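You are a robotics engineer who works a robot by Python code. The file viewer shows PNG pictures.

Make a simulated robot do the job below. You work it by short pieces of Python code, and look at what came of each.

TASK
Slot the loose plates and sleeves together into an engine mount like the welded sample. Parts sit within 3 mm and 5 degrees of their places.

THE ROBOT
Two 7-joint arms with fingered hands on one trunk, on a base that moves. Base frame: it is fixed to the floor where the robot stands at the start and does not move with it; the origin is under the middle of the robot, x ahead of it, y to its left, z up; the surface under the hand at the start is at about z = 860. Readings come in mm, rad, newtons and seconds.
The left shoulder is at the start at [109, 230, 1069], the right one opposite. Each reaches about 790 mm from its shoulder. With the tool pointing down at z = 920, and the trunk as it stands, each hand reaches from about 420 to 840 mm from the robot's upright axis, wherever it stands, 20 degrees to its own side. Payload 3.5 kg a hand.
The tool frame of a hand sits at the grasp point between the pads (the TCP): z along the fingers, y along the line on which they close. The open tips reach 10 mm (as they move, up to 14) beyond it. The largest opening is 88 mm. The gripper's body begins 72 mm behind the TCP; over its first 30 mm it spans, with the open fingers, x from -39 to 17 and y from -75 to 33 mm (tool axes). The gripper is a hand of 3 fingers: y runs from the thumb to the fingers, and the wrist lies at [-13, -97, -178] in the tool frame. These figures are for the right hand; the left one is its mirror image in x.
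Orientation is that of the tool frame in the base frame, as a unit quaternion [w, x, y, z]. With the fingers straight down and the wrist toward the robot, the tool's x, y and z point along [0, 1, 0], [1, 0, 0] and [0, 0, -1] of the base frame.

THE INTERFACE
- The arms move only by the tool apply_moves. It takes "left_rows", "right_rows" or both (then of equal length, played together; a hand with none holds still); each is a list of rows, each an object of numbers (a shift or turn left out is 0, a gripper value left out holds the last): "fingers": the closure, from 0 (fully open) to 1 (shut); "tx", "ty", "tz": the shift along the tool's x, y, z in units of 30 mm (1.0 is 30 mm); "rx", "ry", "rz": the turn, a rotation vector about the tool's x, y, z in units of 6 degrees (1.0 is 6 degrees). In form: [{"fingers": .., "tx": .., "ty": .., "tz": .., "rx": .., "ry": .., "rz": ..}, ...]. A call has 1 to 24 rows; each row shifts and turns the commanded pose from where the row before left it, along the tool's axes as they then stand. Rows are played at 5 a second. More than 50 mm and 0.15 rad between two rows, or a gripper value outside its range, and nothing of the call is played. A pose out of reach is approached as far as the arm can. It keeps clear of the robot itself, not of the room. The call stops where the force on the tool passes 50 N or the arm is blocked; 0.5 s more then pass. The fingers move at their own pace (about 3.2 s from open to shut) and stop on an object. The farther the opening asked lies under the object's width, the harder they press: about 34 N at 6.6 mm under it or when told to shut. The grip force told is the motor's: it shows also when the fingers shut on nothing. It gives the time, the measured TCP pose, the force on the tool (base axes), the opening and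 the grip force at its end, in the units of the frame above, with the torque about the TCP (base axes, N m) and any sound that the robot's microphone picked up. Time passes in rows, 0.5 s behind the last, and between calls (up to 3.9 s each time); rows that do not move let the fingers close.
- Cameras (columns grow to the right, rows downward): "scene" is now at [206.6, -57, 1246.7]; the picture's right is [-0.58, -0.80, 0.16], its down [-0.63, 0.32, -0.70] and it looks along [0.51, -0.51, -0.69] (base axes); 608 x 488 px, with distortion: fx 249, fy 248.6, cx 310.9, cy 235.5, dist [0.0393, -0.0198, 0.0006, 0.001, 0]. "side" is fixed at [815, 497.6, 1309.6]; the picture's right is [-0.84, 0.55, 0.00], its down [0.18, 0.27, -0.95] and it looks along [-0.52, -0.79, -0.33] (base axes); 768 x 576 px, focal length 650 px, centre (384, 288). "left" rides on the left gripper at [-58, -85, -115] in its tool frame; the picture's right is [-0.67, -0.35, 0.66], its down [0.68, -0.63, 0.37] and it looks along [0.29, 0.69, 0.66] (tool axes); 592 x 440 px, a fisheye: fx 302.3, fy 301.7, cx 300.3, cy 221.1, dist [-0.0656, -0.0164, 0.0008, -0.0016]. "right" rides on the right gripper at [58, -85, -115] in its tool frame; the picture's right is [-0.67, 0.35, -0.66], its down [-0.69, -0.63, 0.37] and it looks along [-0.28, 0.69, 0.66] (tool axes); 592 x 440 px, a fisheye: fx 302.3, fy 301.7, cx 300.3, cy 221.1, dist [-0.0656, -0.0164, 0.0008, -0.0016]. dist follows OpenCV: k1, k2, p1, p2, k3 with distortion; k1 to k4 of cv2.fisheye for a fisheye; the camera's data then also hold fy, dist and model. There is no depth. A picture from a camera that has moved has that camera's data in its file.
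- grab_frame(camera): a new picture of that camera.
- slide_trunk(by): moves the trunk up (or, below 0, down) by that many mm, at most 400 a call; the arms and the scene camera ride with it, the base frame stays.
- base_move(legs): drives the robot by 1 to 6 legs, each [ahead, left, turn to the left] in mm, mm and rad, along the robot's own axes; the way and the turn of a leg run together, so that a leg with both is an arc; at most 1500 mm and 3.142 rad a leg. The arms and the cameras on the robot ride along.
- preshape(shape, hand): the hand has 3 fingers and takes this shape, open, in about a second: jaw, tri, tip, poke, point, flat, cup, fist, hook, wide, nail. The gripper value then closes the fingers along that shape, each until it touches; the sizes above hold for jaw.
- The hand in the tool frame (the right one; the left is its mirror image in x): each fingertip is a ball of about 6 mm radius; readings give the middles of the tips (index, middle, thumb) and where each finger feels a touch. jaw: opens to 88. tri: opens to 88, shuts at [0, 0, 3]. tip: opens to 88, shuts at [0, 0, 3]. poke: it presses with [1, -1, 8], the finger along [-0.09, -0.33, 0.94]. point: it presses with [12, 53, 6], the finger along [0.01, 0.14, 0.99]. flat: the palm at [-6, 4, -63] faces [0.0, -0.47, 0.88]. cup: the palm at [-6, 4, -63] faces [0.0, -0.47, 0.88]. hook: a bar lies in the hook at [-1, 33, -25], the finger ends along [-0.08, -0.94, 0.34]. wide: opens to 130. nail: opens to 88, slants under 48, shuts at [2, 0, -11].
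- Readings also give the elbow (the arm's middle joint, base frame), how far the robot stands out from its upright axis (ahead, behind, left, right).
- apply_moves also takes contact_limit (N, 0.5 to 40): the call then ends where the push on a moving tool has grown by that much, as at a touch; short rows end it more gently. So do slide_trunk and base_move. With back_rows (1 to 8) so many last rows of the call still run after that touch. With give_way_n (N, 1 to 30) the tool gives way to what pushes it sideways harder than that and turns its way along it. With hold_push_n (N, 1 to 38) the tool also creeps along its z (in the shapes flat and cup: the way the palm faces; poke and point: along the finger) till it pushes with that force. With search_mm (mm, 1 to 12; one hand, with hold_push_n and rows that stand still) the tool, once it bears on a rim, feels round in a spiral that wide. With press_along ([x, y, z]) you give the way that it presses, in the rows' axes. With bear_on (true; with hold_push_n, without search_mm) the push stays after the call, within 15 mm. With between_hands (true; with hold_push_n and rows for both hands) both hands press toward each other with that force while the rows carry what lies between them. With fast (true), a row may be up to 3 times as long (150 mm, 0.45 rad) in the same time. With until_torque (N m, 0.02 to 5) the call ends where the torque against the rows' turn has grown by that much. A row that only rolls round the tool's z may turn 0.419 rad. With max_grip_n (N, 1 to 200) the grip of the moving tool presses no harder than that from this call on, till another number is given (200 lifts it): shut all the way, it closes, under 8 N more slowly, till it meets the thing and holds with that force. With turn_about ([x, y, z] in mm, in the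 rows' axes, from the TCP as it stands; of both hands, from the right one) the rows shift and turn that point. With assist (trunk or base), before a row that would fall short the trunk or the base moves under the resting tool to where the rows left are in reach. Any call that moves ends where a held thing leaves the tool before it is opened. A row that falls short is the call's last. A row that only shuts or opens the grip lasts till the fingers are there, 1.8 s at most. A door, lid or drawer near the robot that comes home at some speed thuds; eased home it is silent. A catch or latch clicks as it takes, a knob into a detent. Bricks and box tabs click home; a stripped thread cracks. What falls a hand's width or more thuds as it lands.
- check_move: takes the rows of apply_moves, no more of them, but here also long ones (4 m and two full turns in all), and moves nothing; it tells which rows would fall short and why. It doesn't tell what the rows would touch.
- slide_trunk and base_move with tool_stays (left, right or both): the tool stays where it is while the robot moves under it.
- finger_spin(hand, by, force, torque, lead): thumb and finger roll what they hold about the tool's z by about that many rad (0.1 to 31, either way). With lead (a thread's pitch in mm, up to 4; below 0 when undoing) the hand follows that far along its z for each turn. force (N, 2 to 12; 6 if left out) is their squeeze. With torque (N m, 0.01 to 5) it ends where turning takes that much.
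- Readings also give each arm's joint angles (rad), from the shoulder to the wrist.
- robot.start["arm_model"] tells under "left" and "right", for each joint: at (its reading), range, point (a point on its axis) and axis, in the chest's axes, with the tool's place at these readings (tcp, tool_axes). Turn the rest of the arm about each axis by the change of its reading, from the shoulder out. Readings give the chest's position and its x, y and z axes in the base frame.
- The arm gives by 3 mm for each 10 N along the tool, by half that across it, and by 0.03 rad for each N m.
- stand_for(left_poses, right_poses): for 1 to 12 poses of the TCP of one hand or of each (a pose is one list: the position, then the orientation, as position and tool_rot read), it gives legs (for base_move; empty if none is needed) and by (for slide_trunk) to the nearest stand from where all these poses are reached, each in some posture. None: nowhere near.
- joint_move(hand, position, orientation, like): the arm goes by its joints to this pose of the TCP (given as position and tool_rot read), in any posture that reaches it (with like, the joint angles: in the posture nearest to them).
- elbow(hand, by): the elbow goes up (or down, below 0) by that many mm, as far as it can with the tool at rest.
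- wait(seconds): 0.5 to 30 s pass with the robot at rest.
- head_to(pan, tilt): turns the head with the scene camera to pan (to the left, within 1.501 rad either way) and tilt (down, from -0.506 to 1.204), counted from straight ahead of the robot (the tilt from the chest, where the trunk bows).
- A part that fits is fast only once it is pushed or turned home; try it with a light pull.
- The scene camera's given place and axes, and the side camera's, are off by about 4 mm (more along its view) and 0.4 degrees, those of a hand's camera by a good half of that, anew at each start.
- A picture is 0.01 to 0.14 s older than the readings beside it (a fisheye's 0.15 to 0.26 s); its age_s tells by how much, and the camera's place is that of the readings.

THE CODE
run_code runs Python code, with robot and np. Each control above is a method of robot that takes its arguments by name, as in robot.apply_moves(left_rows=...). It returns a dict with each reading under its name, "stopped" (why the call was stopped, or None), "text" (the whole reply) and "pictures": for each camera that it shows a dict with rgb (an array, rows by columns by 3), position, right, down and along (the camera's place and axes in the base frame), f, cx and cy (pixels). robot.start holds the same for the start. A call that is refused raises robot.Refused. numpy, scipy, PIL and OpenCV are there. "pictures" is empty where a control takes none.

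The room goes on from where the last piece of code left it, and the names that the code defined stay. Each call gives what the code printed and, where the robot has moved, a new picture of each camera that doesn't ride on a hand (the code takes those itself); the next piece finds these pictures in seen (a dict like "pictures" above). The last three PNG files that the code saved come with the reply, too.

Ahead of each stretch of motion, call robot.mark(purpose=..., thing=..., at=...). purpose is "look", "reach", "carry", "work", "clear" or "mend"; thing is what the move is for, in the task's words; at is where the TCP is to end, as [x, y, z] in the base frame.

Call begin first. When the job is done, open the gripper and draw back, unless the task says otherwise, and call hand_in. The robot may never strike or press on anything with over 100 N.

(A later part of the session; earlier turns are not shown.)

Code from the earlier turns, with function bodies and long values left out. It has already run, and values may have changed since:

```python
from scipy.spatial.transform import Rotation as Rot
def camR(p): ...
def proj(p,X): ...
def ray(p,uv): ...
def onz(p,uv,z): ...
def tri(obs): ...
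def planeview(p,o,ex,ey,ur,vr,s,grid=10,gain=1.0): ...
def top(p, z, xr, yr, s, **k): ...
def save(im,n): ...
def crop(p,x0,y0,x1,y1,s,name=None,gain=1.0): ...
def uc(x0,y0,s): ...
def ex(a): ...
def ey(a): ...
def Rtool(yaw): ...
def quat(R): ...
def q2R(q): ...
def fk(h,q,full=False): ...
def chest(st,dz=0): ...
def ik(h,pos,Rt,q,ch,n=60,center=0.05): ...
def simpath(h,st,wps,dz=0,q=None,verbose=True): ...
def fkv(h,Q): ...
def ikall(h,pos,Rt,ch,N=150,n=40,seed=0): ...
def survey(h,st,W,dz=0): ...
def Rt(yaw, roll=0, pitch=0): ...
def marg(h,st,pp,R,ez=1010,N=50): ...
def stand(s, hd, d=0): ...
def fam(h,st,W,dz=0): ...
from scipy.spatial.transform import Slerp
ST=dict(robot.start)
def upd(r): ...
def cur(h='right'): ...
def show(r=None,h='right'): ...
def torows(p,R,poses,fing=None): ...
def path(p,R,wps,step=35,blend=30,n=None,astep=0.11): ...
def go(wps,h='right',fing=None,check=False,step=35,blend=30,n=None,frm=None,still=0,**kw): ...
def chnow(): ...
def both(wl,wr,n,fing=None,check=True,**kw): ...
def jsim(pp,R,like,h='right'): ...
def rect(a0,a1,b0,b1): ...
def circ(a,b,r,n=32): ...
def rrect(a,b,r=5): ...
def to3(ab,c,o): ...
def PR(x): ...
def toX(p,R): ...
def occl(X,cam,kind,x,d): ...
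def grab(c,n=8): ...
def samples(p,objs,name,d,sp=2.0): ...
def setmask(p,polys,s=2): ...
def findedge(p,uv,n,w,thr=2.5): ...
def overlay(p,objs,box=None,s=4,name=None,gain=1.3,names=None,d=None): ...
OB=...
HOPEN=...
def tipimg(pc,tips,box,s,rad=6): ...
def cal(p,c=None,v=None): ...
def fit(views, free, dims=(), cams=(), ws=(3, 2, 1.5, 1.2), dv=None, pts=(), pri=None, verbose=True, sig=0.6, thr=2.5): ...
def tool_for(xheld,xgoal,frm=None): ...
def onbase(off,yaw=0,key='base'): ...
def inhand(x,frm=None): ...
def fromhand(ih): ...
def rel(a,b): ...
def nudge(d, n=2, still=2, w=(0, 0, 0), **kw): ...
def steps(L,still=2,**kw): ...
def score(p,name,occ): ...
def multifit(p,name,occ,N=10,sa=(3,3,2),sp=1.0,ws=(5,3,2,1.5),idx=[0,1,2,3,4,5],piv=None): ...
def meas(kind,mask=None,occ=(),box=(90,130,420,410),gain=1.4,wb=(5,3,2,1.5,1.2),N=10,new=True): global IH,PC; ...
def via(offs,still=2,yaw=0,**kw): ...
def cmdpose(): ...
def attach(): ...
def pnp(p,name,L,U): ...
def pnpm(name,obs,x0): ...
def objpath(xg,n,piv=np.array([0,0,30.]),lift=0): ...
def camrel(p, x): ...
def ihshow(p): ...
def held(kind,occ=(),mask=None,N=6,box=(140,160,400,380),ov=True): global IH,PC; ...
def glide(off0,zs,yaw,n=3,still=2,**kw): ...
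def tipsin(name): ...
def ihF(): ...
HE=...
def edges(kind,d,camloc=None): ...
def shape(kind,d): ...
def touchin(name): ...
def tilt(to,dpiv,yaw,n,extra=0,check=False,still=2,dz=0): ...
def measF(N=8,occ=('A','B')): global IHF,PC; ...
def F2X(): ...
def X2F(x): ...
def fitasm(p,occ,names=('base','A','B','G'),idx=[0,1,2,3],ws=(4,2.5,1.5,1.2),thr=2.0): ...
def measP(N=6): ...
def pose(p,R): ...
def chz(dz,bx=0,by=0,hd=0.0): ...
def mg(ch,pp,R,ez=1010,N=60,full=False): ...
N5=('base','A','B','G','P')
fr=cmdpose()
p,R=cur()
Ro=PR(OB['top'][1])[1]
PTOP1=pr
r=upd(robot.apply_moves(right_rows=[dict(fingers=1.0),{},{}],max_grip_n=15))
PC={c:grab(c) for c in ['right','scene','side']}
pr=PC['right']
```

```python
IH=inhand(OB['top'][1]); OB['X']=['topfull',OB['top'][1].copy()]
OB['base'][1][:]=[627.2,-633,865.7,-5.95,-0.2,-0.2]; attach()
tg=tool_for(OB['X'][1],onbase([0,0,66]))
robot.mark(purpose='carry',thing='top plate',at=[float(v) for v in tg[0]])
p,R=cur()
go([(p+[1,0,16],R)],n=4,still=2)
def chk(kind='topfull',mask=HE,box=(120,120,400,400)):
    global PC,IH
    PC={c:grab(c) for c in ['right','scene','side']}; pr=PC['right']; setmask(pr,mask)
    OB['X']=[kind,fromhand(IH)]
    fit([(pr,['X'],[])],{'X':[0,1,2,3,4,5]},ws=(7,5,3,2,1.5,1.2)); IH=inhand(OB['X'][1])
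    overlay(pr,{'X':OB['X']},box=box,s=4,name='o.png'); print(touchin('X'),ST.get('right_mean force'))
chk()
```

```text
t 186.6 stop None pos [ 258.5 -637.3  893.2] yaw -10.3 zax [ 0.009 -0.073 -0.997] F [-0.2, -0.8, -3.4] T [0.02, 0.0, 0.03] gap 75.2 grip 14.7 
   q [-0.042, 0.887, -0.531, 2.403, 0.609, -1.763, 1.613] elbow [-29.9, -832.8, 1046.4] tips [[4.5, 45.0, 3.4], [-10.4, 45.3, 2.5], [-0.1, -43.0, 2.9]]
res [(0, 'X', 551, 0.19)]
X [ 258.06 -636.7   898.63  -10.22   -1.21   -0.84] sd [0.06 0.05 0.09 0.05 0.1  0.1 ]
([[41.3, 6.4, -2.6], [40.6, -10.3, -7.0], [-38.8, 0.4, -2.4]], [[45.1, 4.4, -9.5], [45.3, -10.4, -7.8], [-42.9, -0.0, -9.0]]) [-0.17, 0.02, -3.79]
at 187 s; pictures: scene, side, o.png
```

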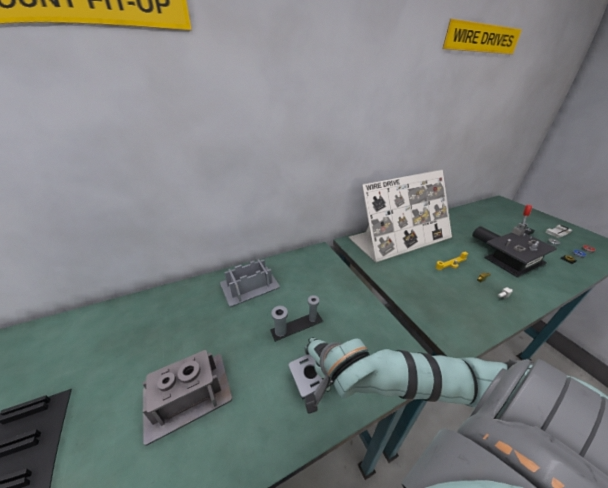

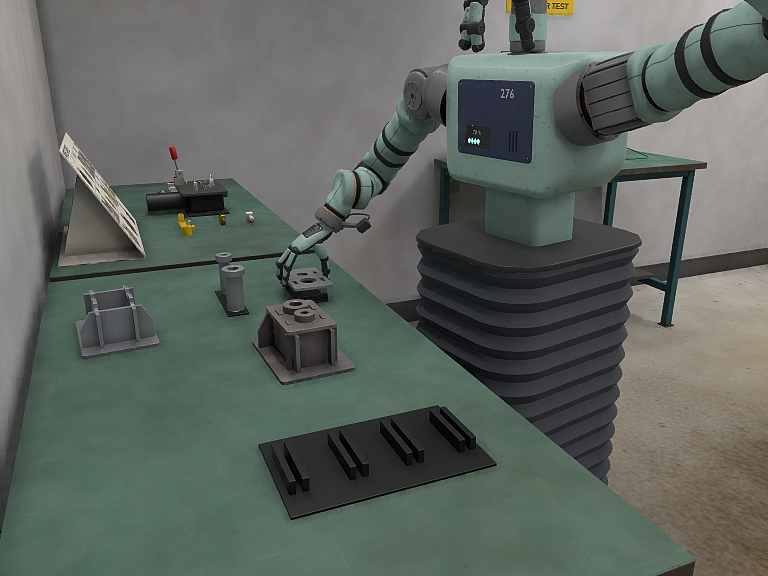

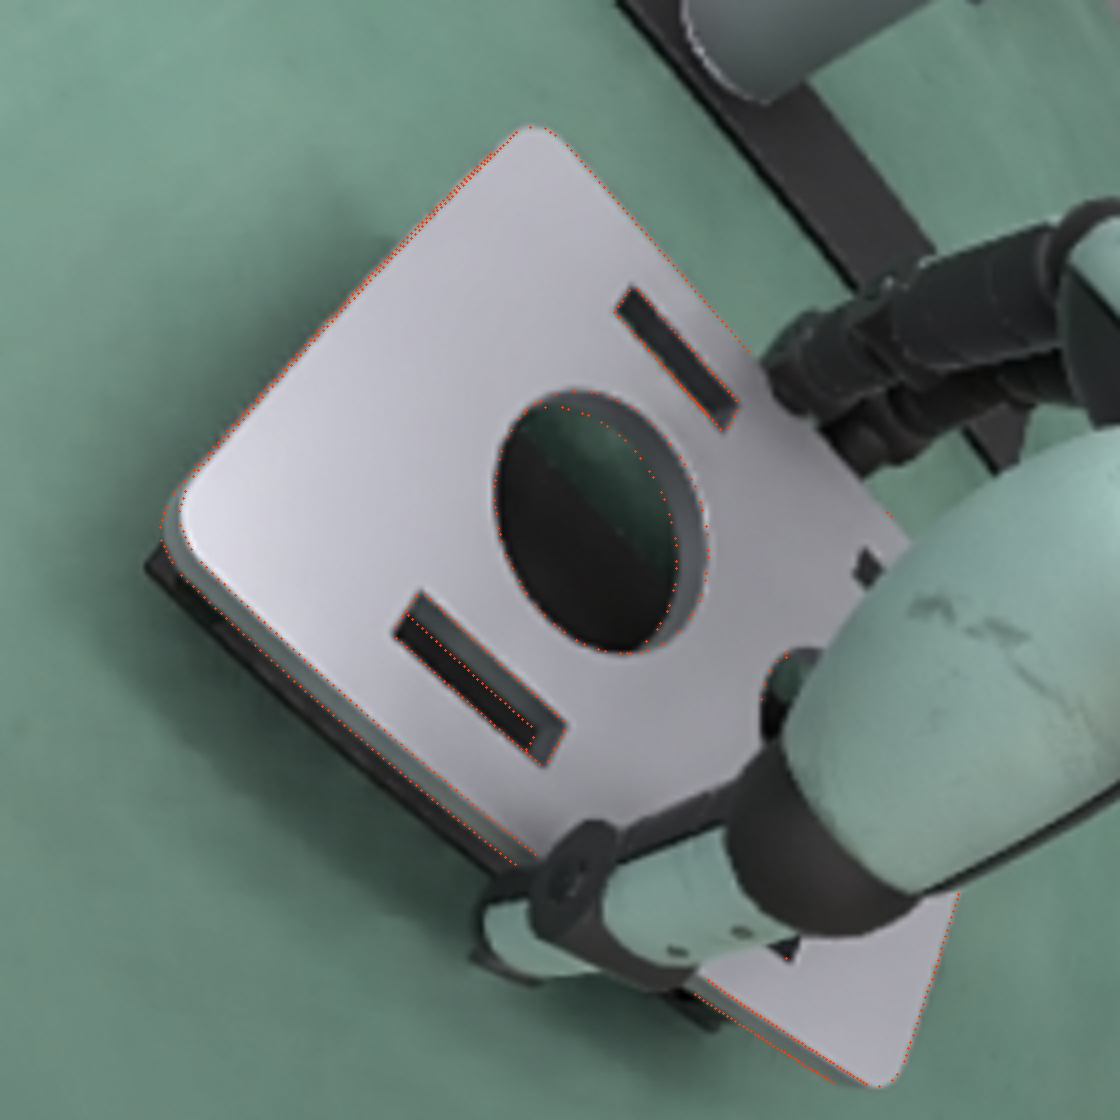

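```python
p,R=cur(); t=tool_for(OB['X'][1],onbase([0,0,85])); print(t[0])
Rm=Slerp([0,1],Rot.from_matrix([R,t[1]]))(0.2).as_matrix()
wps=[([300,-637,988],Rm),([560,-634,992],t[1]),t]
r=go(wps,check=True,n=22,blend=28)
if 'every row' in r['text']:
    go(wps,n=22,blend=28,still=2)
    chk(box=(60,80,420,440)); print(rel('X','base').round(2))
```

```text
[ 627.32726745 -633.17285234  945.25053358]
22 every row is in reach
right fingertips at the last pose, as now bent (base frame): [[671.0, -633.0, 942.0], [669.0, -648.0, 943.0], [583.0, -629.0, 942.0]]
t 191.9 stop None pos [ 625.5 -631.8  944.6] yaw -5.8 zax [ 0.003 -0.06  -0.998] F [0.2, 0.8, -4.5] T [0.0, -0.03, -0.01] gap 77.0 grip 14.7 
   q [1.018, 0.494, -0.531, 0.834, 0.836, -1.211, 0.796] elbow [241.3, -689.6, 1131.3] tips [[5.5, 45.5, 3.0], [-9.4, 45.2, 4.1], [1.3, -43.3, 3.9]]
res [(0, 'X', 508, 0.21)]
X [ 625.21 -631.41  948.48   -6.01    1.15    0.5 ] sd [0.07 0.04 0.09 0.06 0.1  0.1 ]
([[41.9, 5.5, -2.3], [41.7, -9.6, -7.0], [-37.7, 0.1, -4.0]], [[45.9, 5.0, -7.2], [45.6, -9.9, -7.3], [-42.9, 0.6, -10.2]]) [0.4, -0.11, -3.89]
[-1.86  1.09 82.8  -0.06  1.35  0.7 ]
at 192 s; pictures: scene, side, o.png
```

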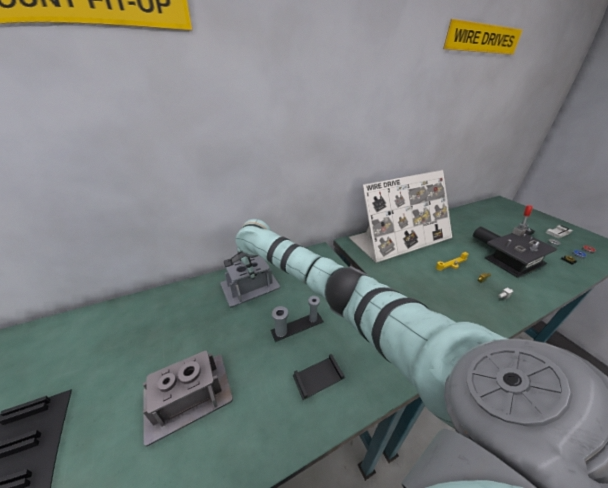

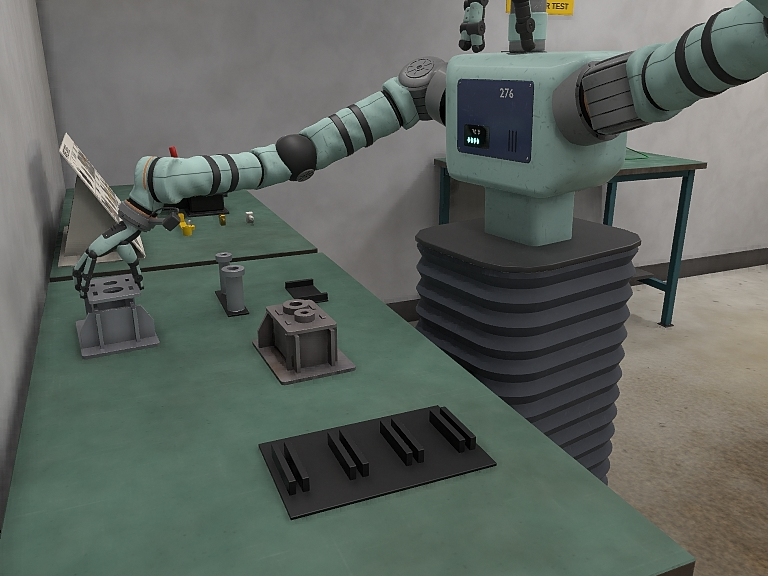

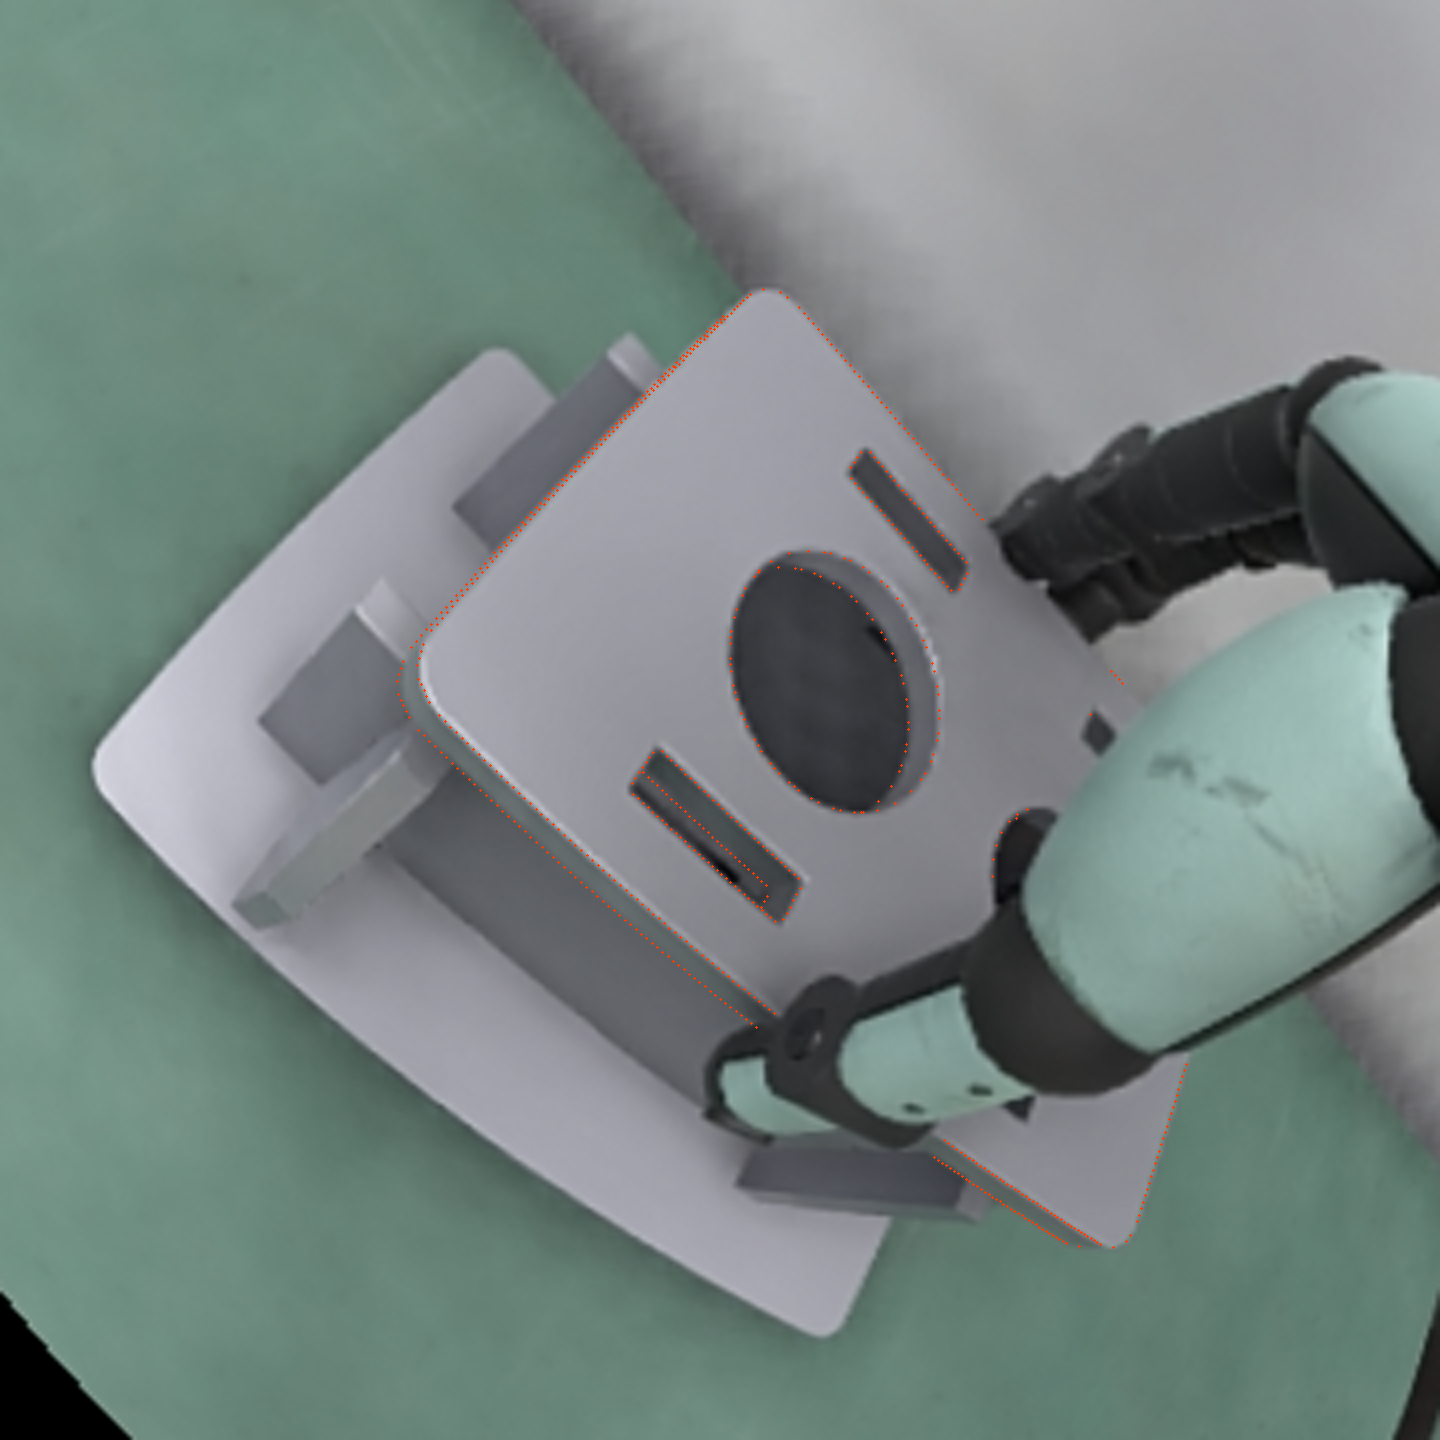

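```python
pr=PC['right']
fitasm(pr,['X'],names=N5,ws=(5,3,2,1.5,1.2)); print(rel('X','base').round(2))
fitasm(pr,['X'],names=N5,idx=[0,1,2,3,4,5],ws=(1.5,1.2,1.2)); print(rel('X','base').round(2))
x1=OB['X'][1].copy()
OB['X'][0]='top'; fit([(pr,['X'],[])],{'X':[0,1,2,3,4,5]},ws=(1.5,1.2)); print('upper edges only',rel('X','base').round(2))
overlay(pr,{k:OB[k] for k in N5+('X',)},box=(70,140,370,430),s=4.5,name='o.png')
# compare both edge sets on the picture in which the plate lay flat
for kd in ['top','topfull']:
    OB['top']=[kd,np.array([257.83,-636.5,881.94,-10.57,0,0])]; fit([(PTOP1,['top'],[])],{'top':[0,1,2,3,4,5]},ws=(2,1.5,1.2,1.2))
```

```text
asm [ 628.17 -632.25  866.24   -6.06   -0.2    -0.2 ] 544 0.2
[-2.74  0.23 82.26  0.05  1.35  0.7 ]
asm [ 628.16 -632.13  866.14   -5.99   -0.11    0.22] 565 0.18
[-2.86  0.72 82.35 -0.02  1.26  0.28]
res [(0, 'X', 356, 0.1)]
X [ 624.95 -631.16  948.79   -5.92    1.46    0.75] sd [0.08 0.05 0.1  0.07 0.11 0.12]
upper edges only [-3.14  0.94 82.65  0.07  1.57  0.53]
res [(0, 'top', 344, 0.08)]
top [ 257.61 -636.25  882.2   -10.42    0.11    0.05] sd [0.08 0.06 0.1  0.06 0.1  0.11]
res [(0, 'top', 511, 0.18)]
top [ 257.82 -636.48  881.96  -10.56   -0.13   -0.22] sd [0.07 0.05 0.09 0.05 0.09 0.1 ]
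at 192 s; pictures: o.png
```

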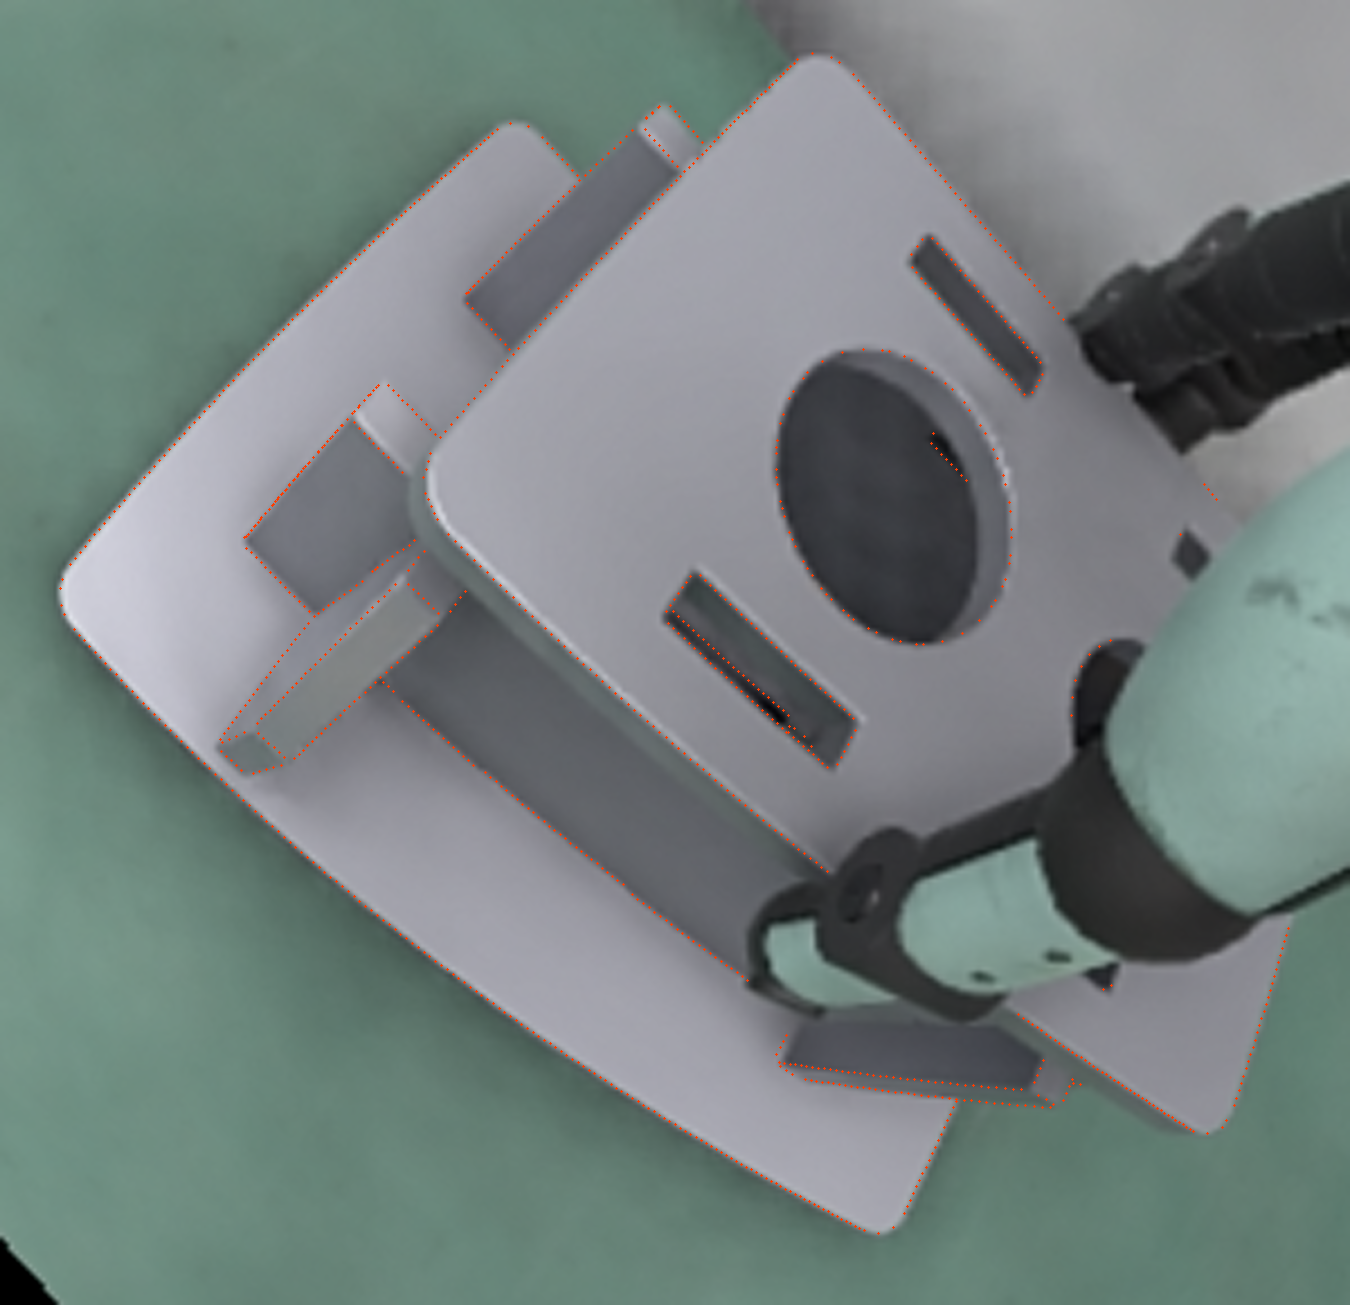

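```python
IH=inhand(OB['X'][1])
glide([0,-0.0,77.5],[],0,n=3)
def mtop():
    global PC,IH
    PC={c:grab(c) for c in ['right','scene','side']}; pr=PC['right']; setmask(pr,HE)
    OB['X']=['top',fromhand(IH)]
    fit([(pr,['X'],[])],{'X':[0,1,2,3,4,5]},ws=(4,3,2,1.5,1.2)); IH=inhand(OB['X'][1])
    fitasm(pr,['X'],names=N5,ws=(5,3,2,1.5,1.2)); print('rel',rel('X','base').round(2))
    fitasm(pr,['X'],names=N5,idx=[0,1,2,3,4,5],ws=(1.5,1.2,1.2)); print('rel6',rel('X','base').round(2),'F',ST.get('right_mean force'))
    overlay(pr,{k:OB[k] for k in N5+('X',)},box=(70,140,370,430),s=4.5,name='o.png')
mtop()
```

```text
t 193.1 stop None pos [ 629.1 -634.7  940.1] yaw -5.9 zax [ 0.024 -0.065 -0.998] F [-0.6, -0.1, -4.3] T [0.0, -0.01, 0.0] gap 77.0 grip 15.0 
   q [1.016, 0.49, -0.541, 0.817, 0.808, -1.168, 0.791] elbow [242.7, -683.6, 1129.6] tips [[5.5, 45.5, 3.0], [-9.4, 45.2, 4.1], [1.3, -43.3, 3.9]]
res [(0, 'X', 353, 0.17)]
X [ 628.26 -632.38  946.38   -5.91    0.23    0.38] sd [0.09 0.06 0.1  0.07 0.11 0.11]
asm [ 628.56 -631.7   866.57   -5.99   -0.11    0.22] 588 0.19
rel [-0.07 -0.4  79.81  0.08  0.34  0.16]
asm [ 628.57 -631.7   866.73   -5.97   -0.27    0.15] 586 0.18
rel6 [ 0.14 -0.5  79.66  0.06  0.5   0.24] F [-0.06, 0.15, -3.68]
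at 193 s; pictures: scene, side, o.png
```

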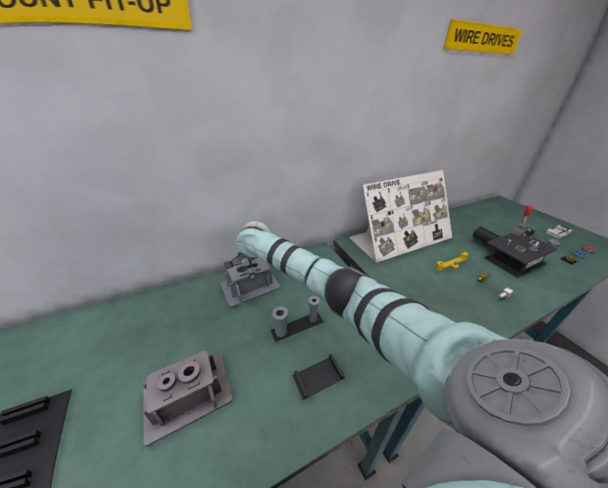

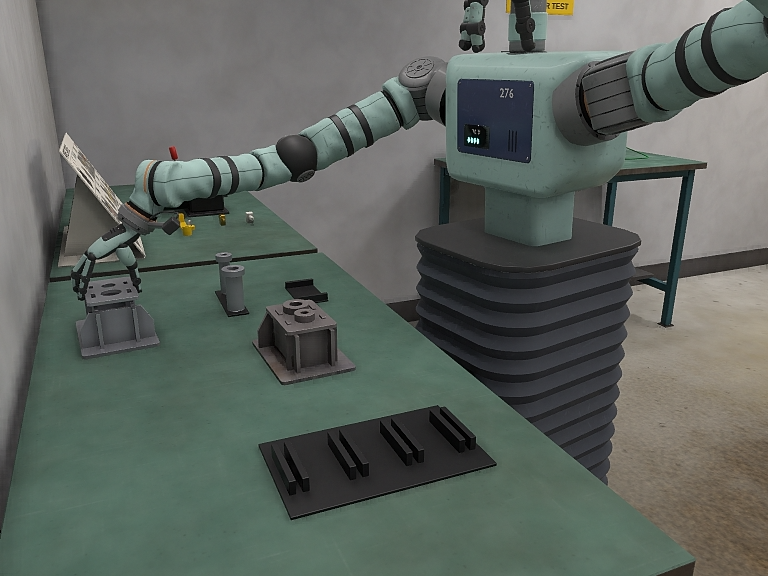

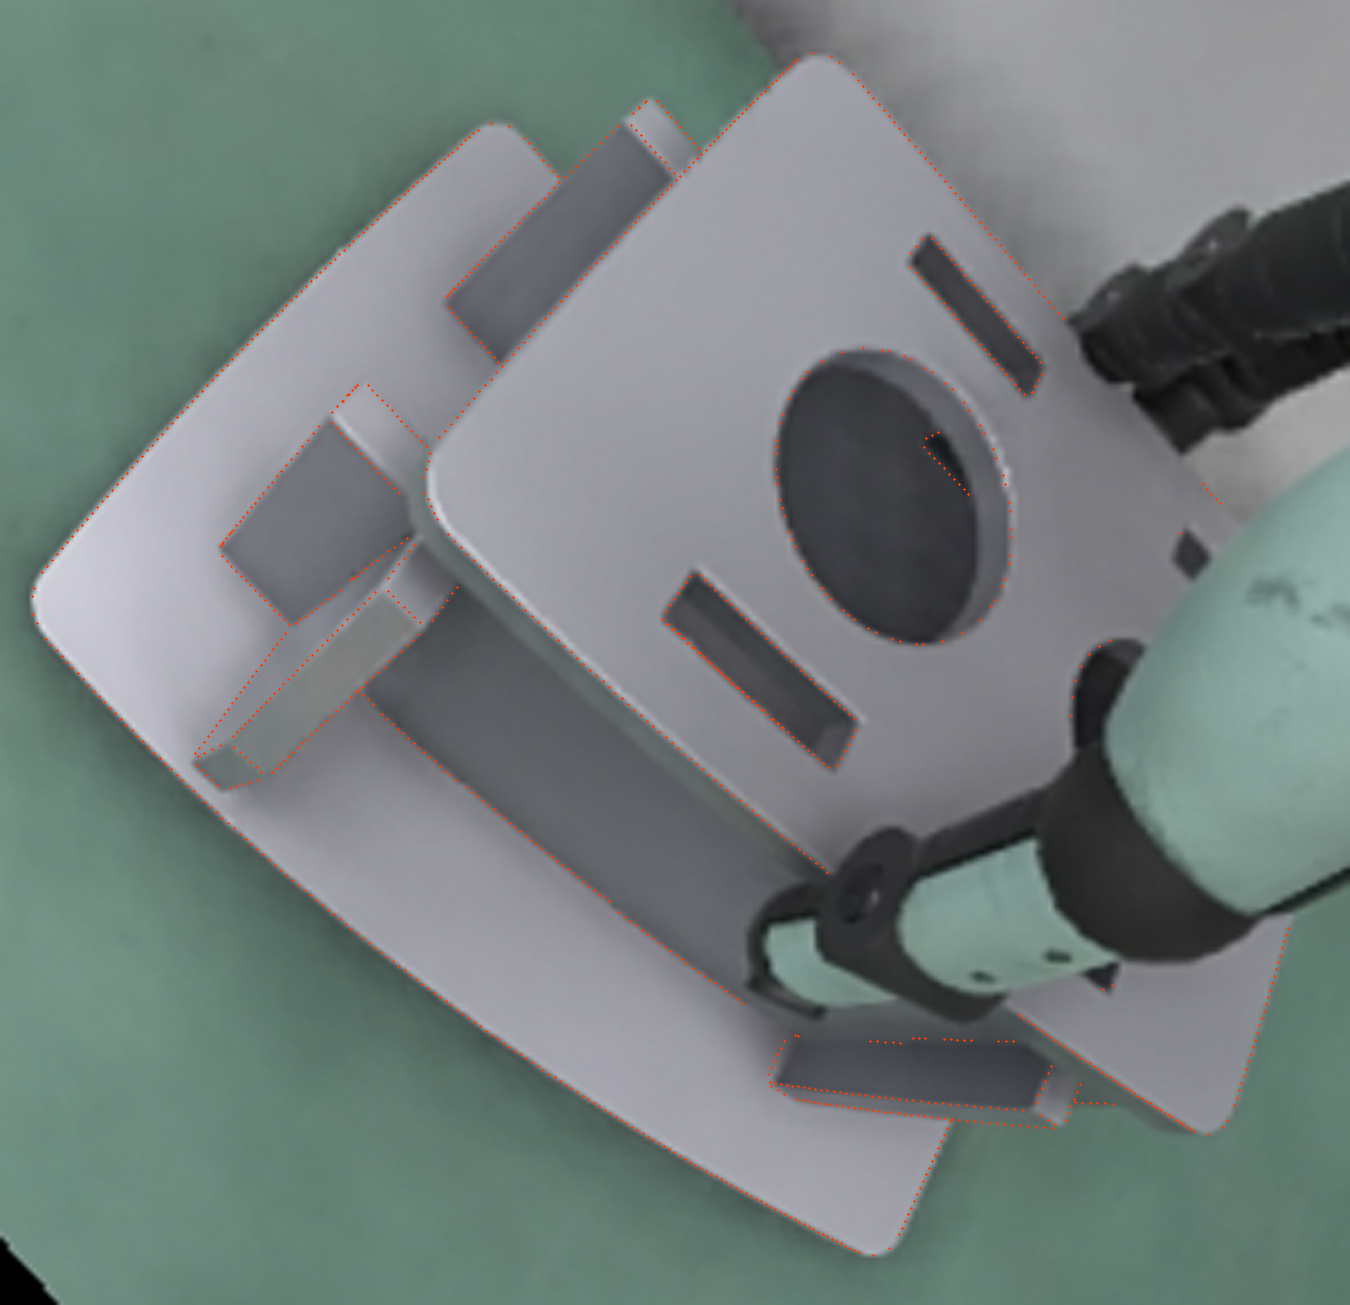

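```python
steps([[0,0.4,-1.5,-0.1,-0.3,0]]+[[0,0,-1.5]]*9,contact_limit=4)
mtop()
```

```text
t 194.7 stop stopped in row 5 (right hand): the force on the tool changed by as much as was asked; the commanded pose now lies on the row's line, as far along as the tool got pos [ 628.7 -634.1  936.7] yaw -6.3 zax [ 0.023 -0.071 -0.997] F [-0.4, -0.9, -2.3] T [0.0, 0.0, 0.0] gap 76.7 grip 15.5 
   q [1.018, 0.482, -0.546, 0.801, 0.789, -1.154, 0.799] elbow [244.4, -685.5, 1130.9] tips [[5.5, 45.5, 3.0], [-10.6, 44.9, 3.6], [1.3, -43.3, 3.9]]
res [(0, 'X', 353, 0.16)]
X [ 627.8  -633.19  941.23   -6.8    -0.12    1.08] sd [0.09 0.06 0.11 0.07 0.12 0.12]
asm [ 626.88 -632.81  865.25   -6.06   -0.27    0.15] 649 0.2
rel [ 1.32 -0.09 75.97 -0.74  0.15  0.93]
asm [ 626.92 -632.86  865.4    -6.05   -0.54    0.05] 642 0.2
rel6 [ 1.62 -0.17 75.82 -0.75  0.41  1.02] F [-0.06, 0.15, -3.68]
at 195 s; pictures: scene, side, o.png
```

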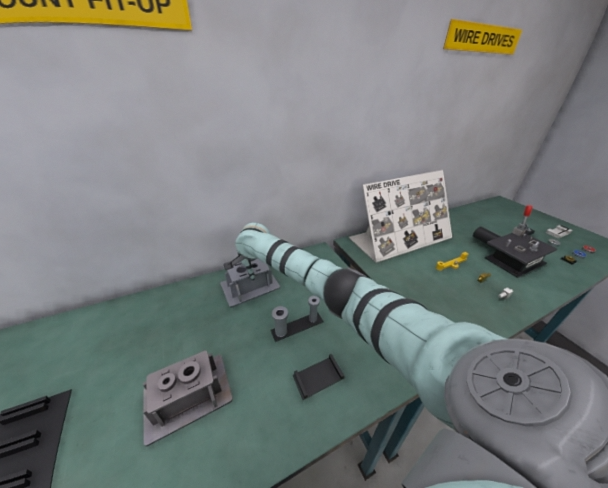

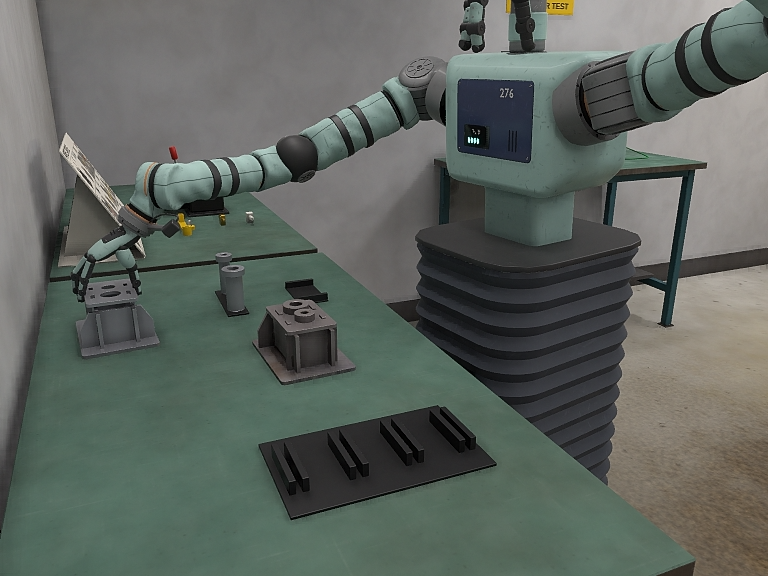

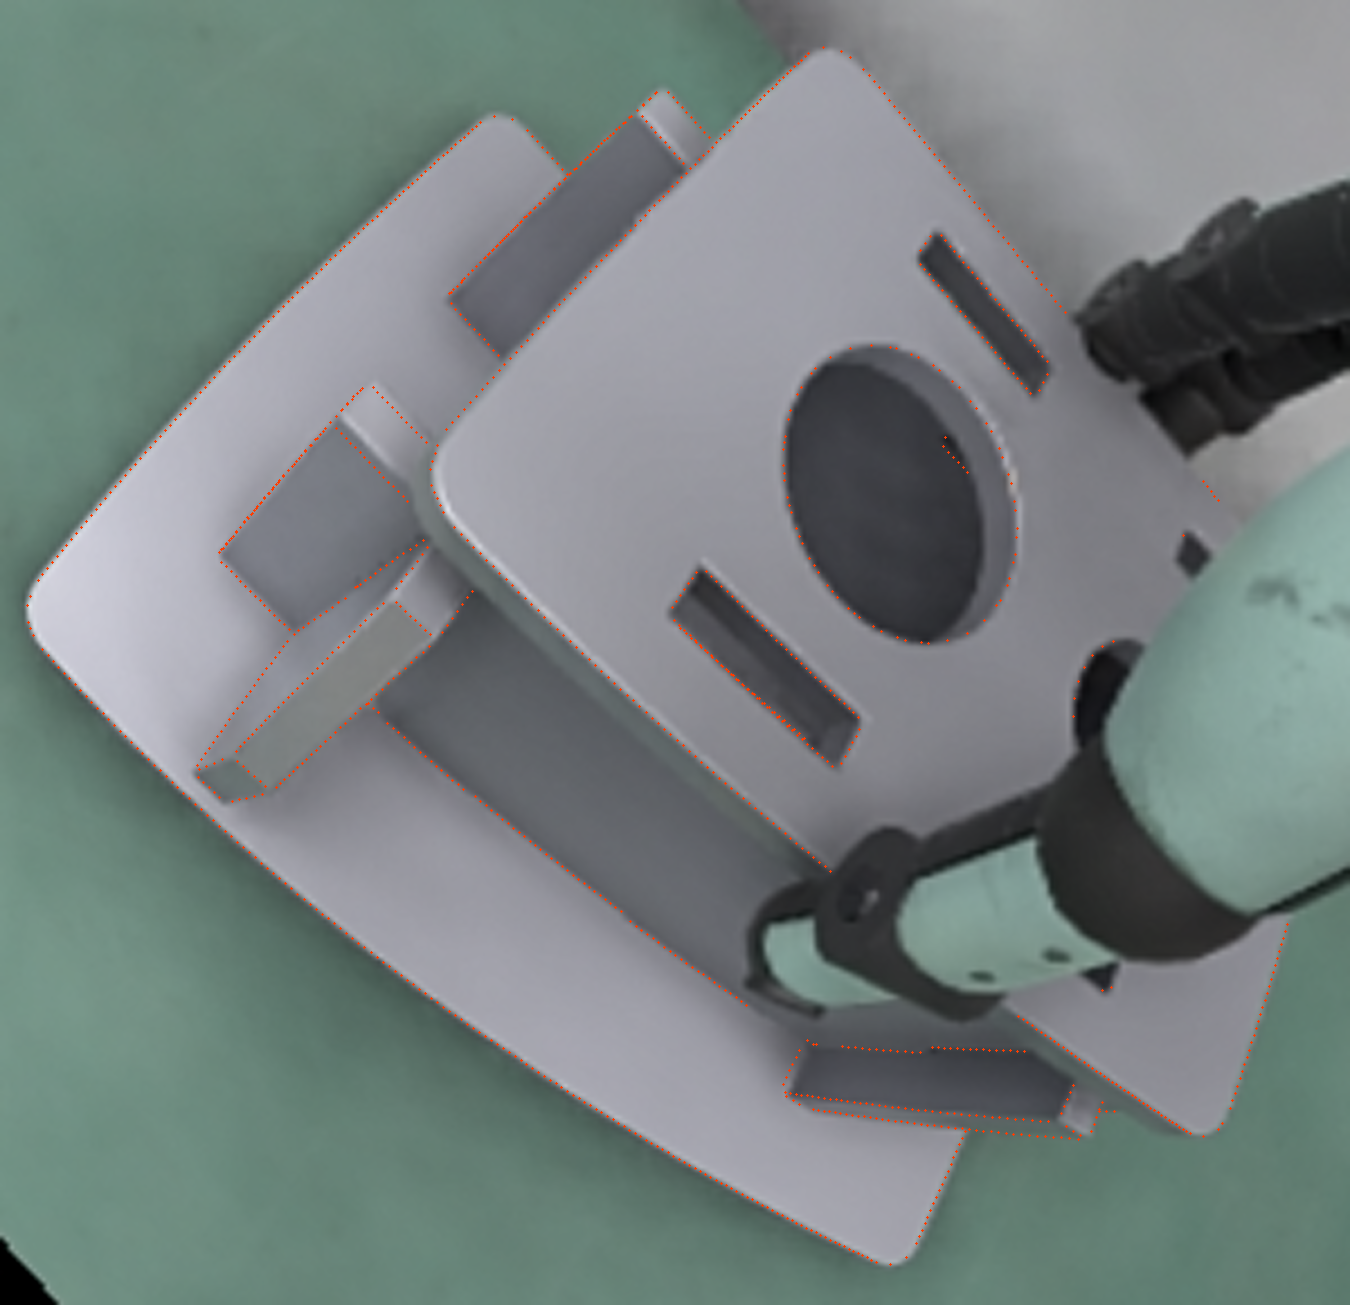

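```python
steps([[-0.7,0.05,0,-0.25,0,0.3]]*2,contact_limit=5)
mtop()
```

```text
t 195.8 stop None pos [ 626.8 -632.8  935. ] yaw -5.3 zax [ 0.03  -0.078 -0.997] F [0.6, 0.0, -3.5] T [-0.03, 0.03, 0.02] gap 76.7 grip 14.7 
   q [1.004, 0.489, -0.548, 0.829, 0.789, -1.154, 0.791] elbow [244.3, -687.2, 1127.8] tips [[5.5, 45.5, 3.0], [-10.6, 44.9, 3.6], [1.1, -41.6, 2.9]]
res [(0, 'X', 359, 0.15)]
X [ 626.93 -630.91  941.37   -5.96   -1.03   -0.97] sd [0.08 0.05 0.1  0.06 0.11 0.11]
asm [ 627.74 -631.43  867.76   -6.06   -0.54    0.05] 636 0.22
rel [-0.17  0.49 73.62  0.1  -0.49 -1.01]
asm [ 627.71 -631.41  867.34   -6.03   -0.16    0.15] 611 0.21
rel6 [-0.62  0.61 74.03  0.08 -0.87 -1.11] F [0.4, -0.15, -3.42]
at 196 s; pictures: scene, side, o.png
```

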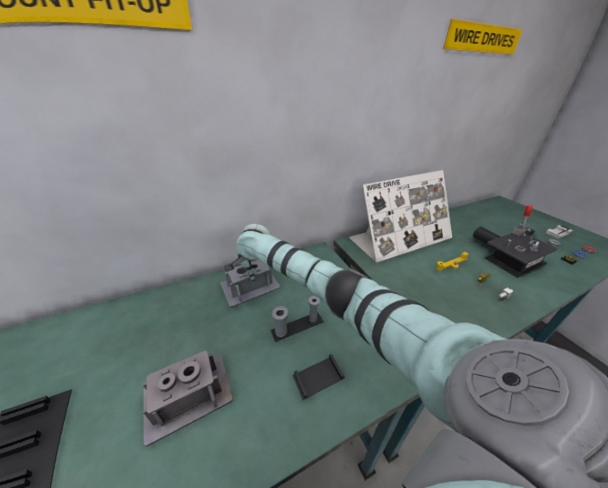

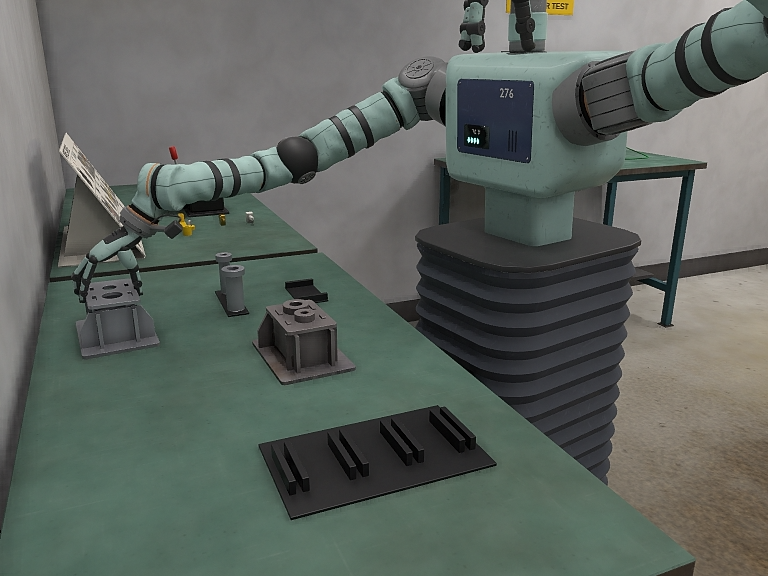

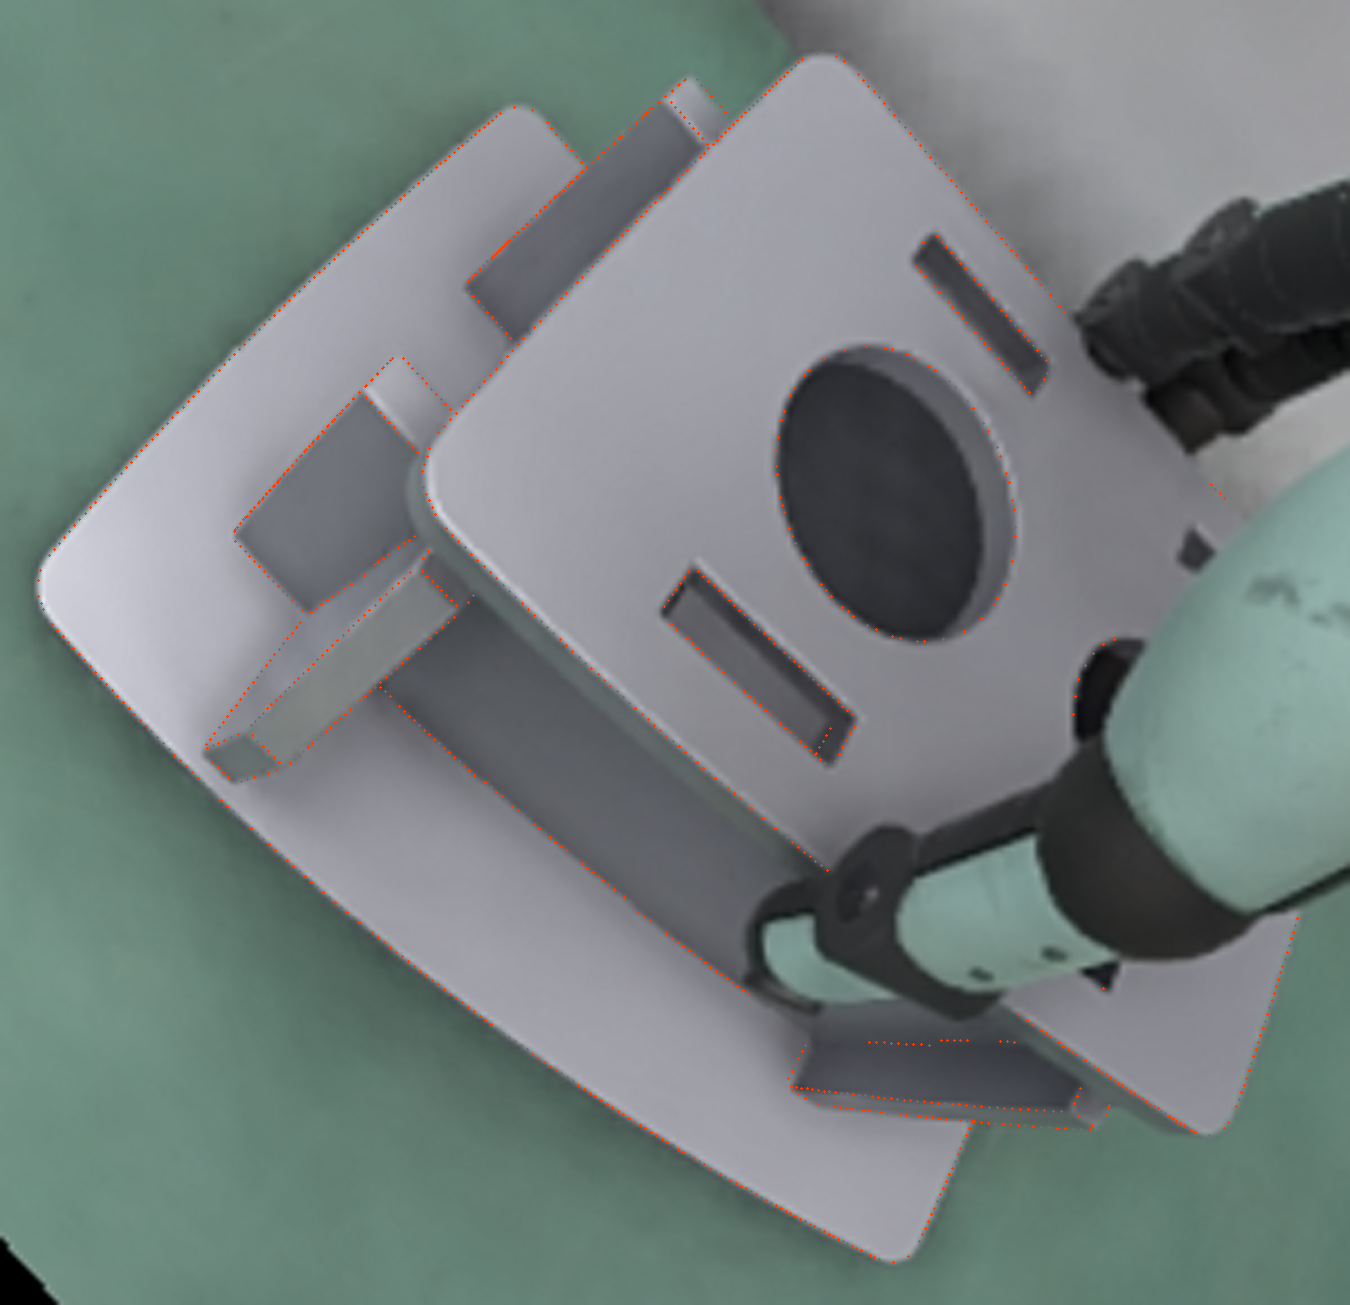

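```python
p,R=cur(); robot.mark(purpose='work',thing='top plate',at=[float(v) for v in p-[0,0,8]])
steps([[0,-0.1,-1.2,0.35,0.25,0]]*2+[[0,0,-1.3]]*6,contact_limit=7)
mtop()
```

```text
t 198.2 stop None pos [ 628.3 -634.9  927.2] yaw -5.6 zax [ 0.021 -0.065 -0.998] F [-0.6, 2.3, 0.5] T [0.02, 0.13, -0.07] gap 76.7 grip 15.1 
   q [1.014, 0.475, -0.546, 0.77, 0.796, -1.115, 0.757] elbow [244.1, -683.4, 1129.3] tips [[5.9, 45.5, 3.4], [-9.1, 44.2, 4.1], [1.1, -41.6, 2.9]]
res [(0, 'X', 320, 0.09)]
X [ 628.85 -632.88  933.2    -5.92    0.03    0.5 ] sd [0.09 0.05 0.11 0.07 0.12 0.13]
asm [ 629.02 -632.31  866.73   -6.17   -0.16    0.15] 670 0.2
rel [ 0.08 -0.41 66.47  0.25  0.2   0.36]
asm [ 629.05 -632.08  866.71   -6.09   -0.21    0.51] 665 0.19
rel6 [ 0.13 -0.22 66.5   0.17  0.24 -0.  ] F [-0.26, 1.82, -0.49]
at 198 s; pictures: scene, side, o.png
```

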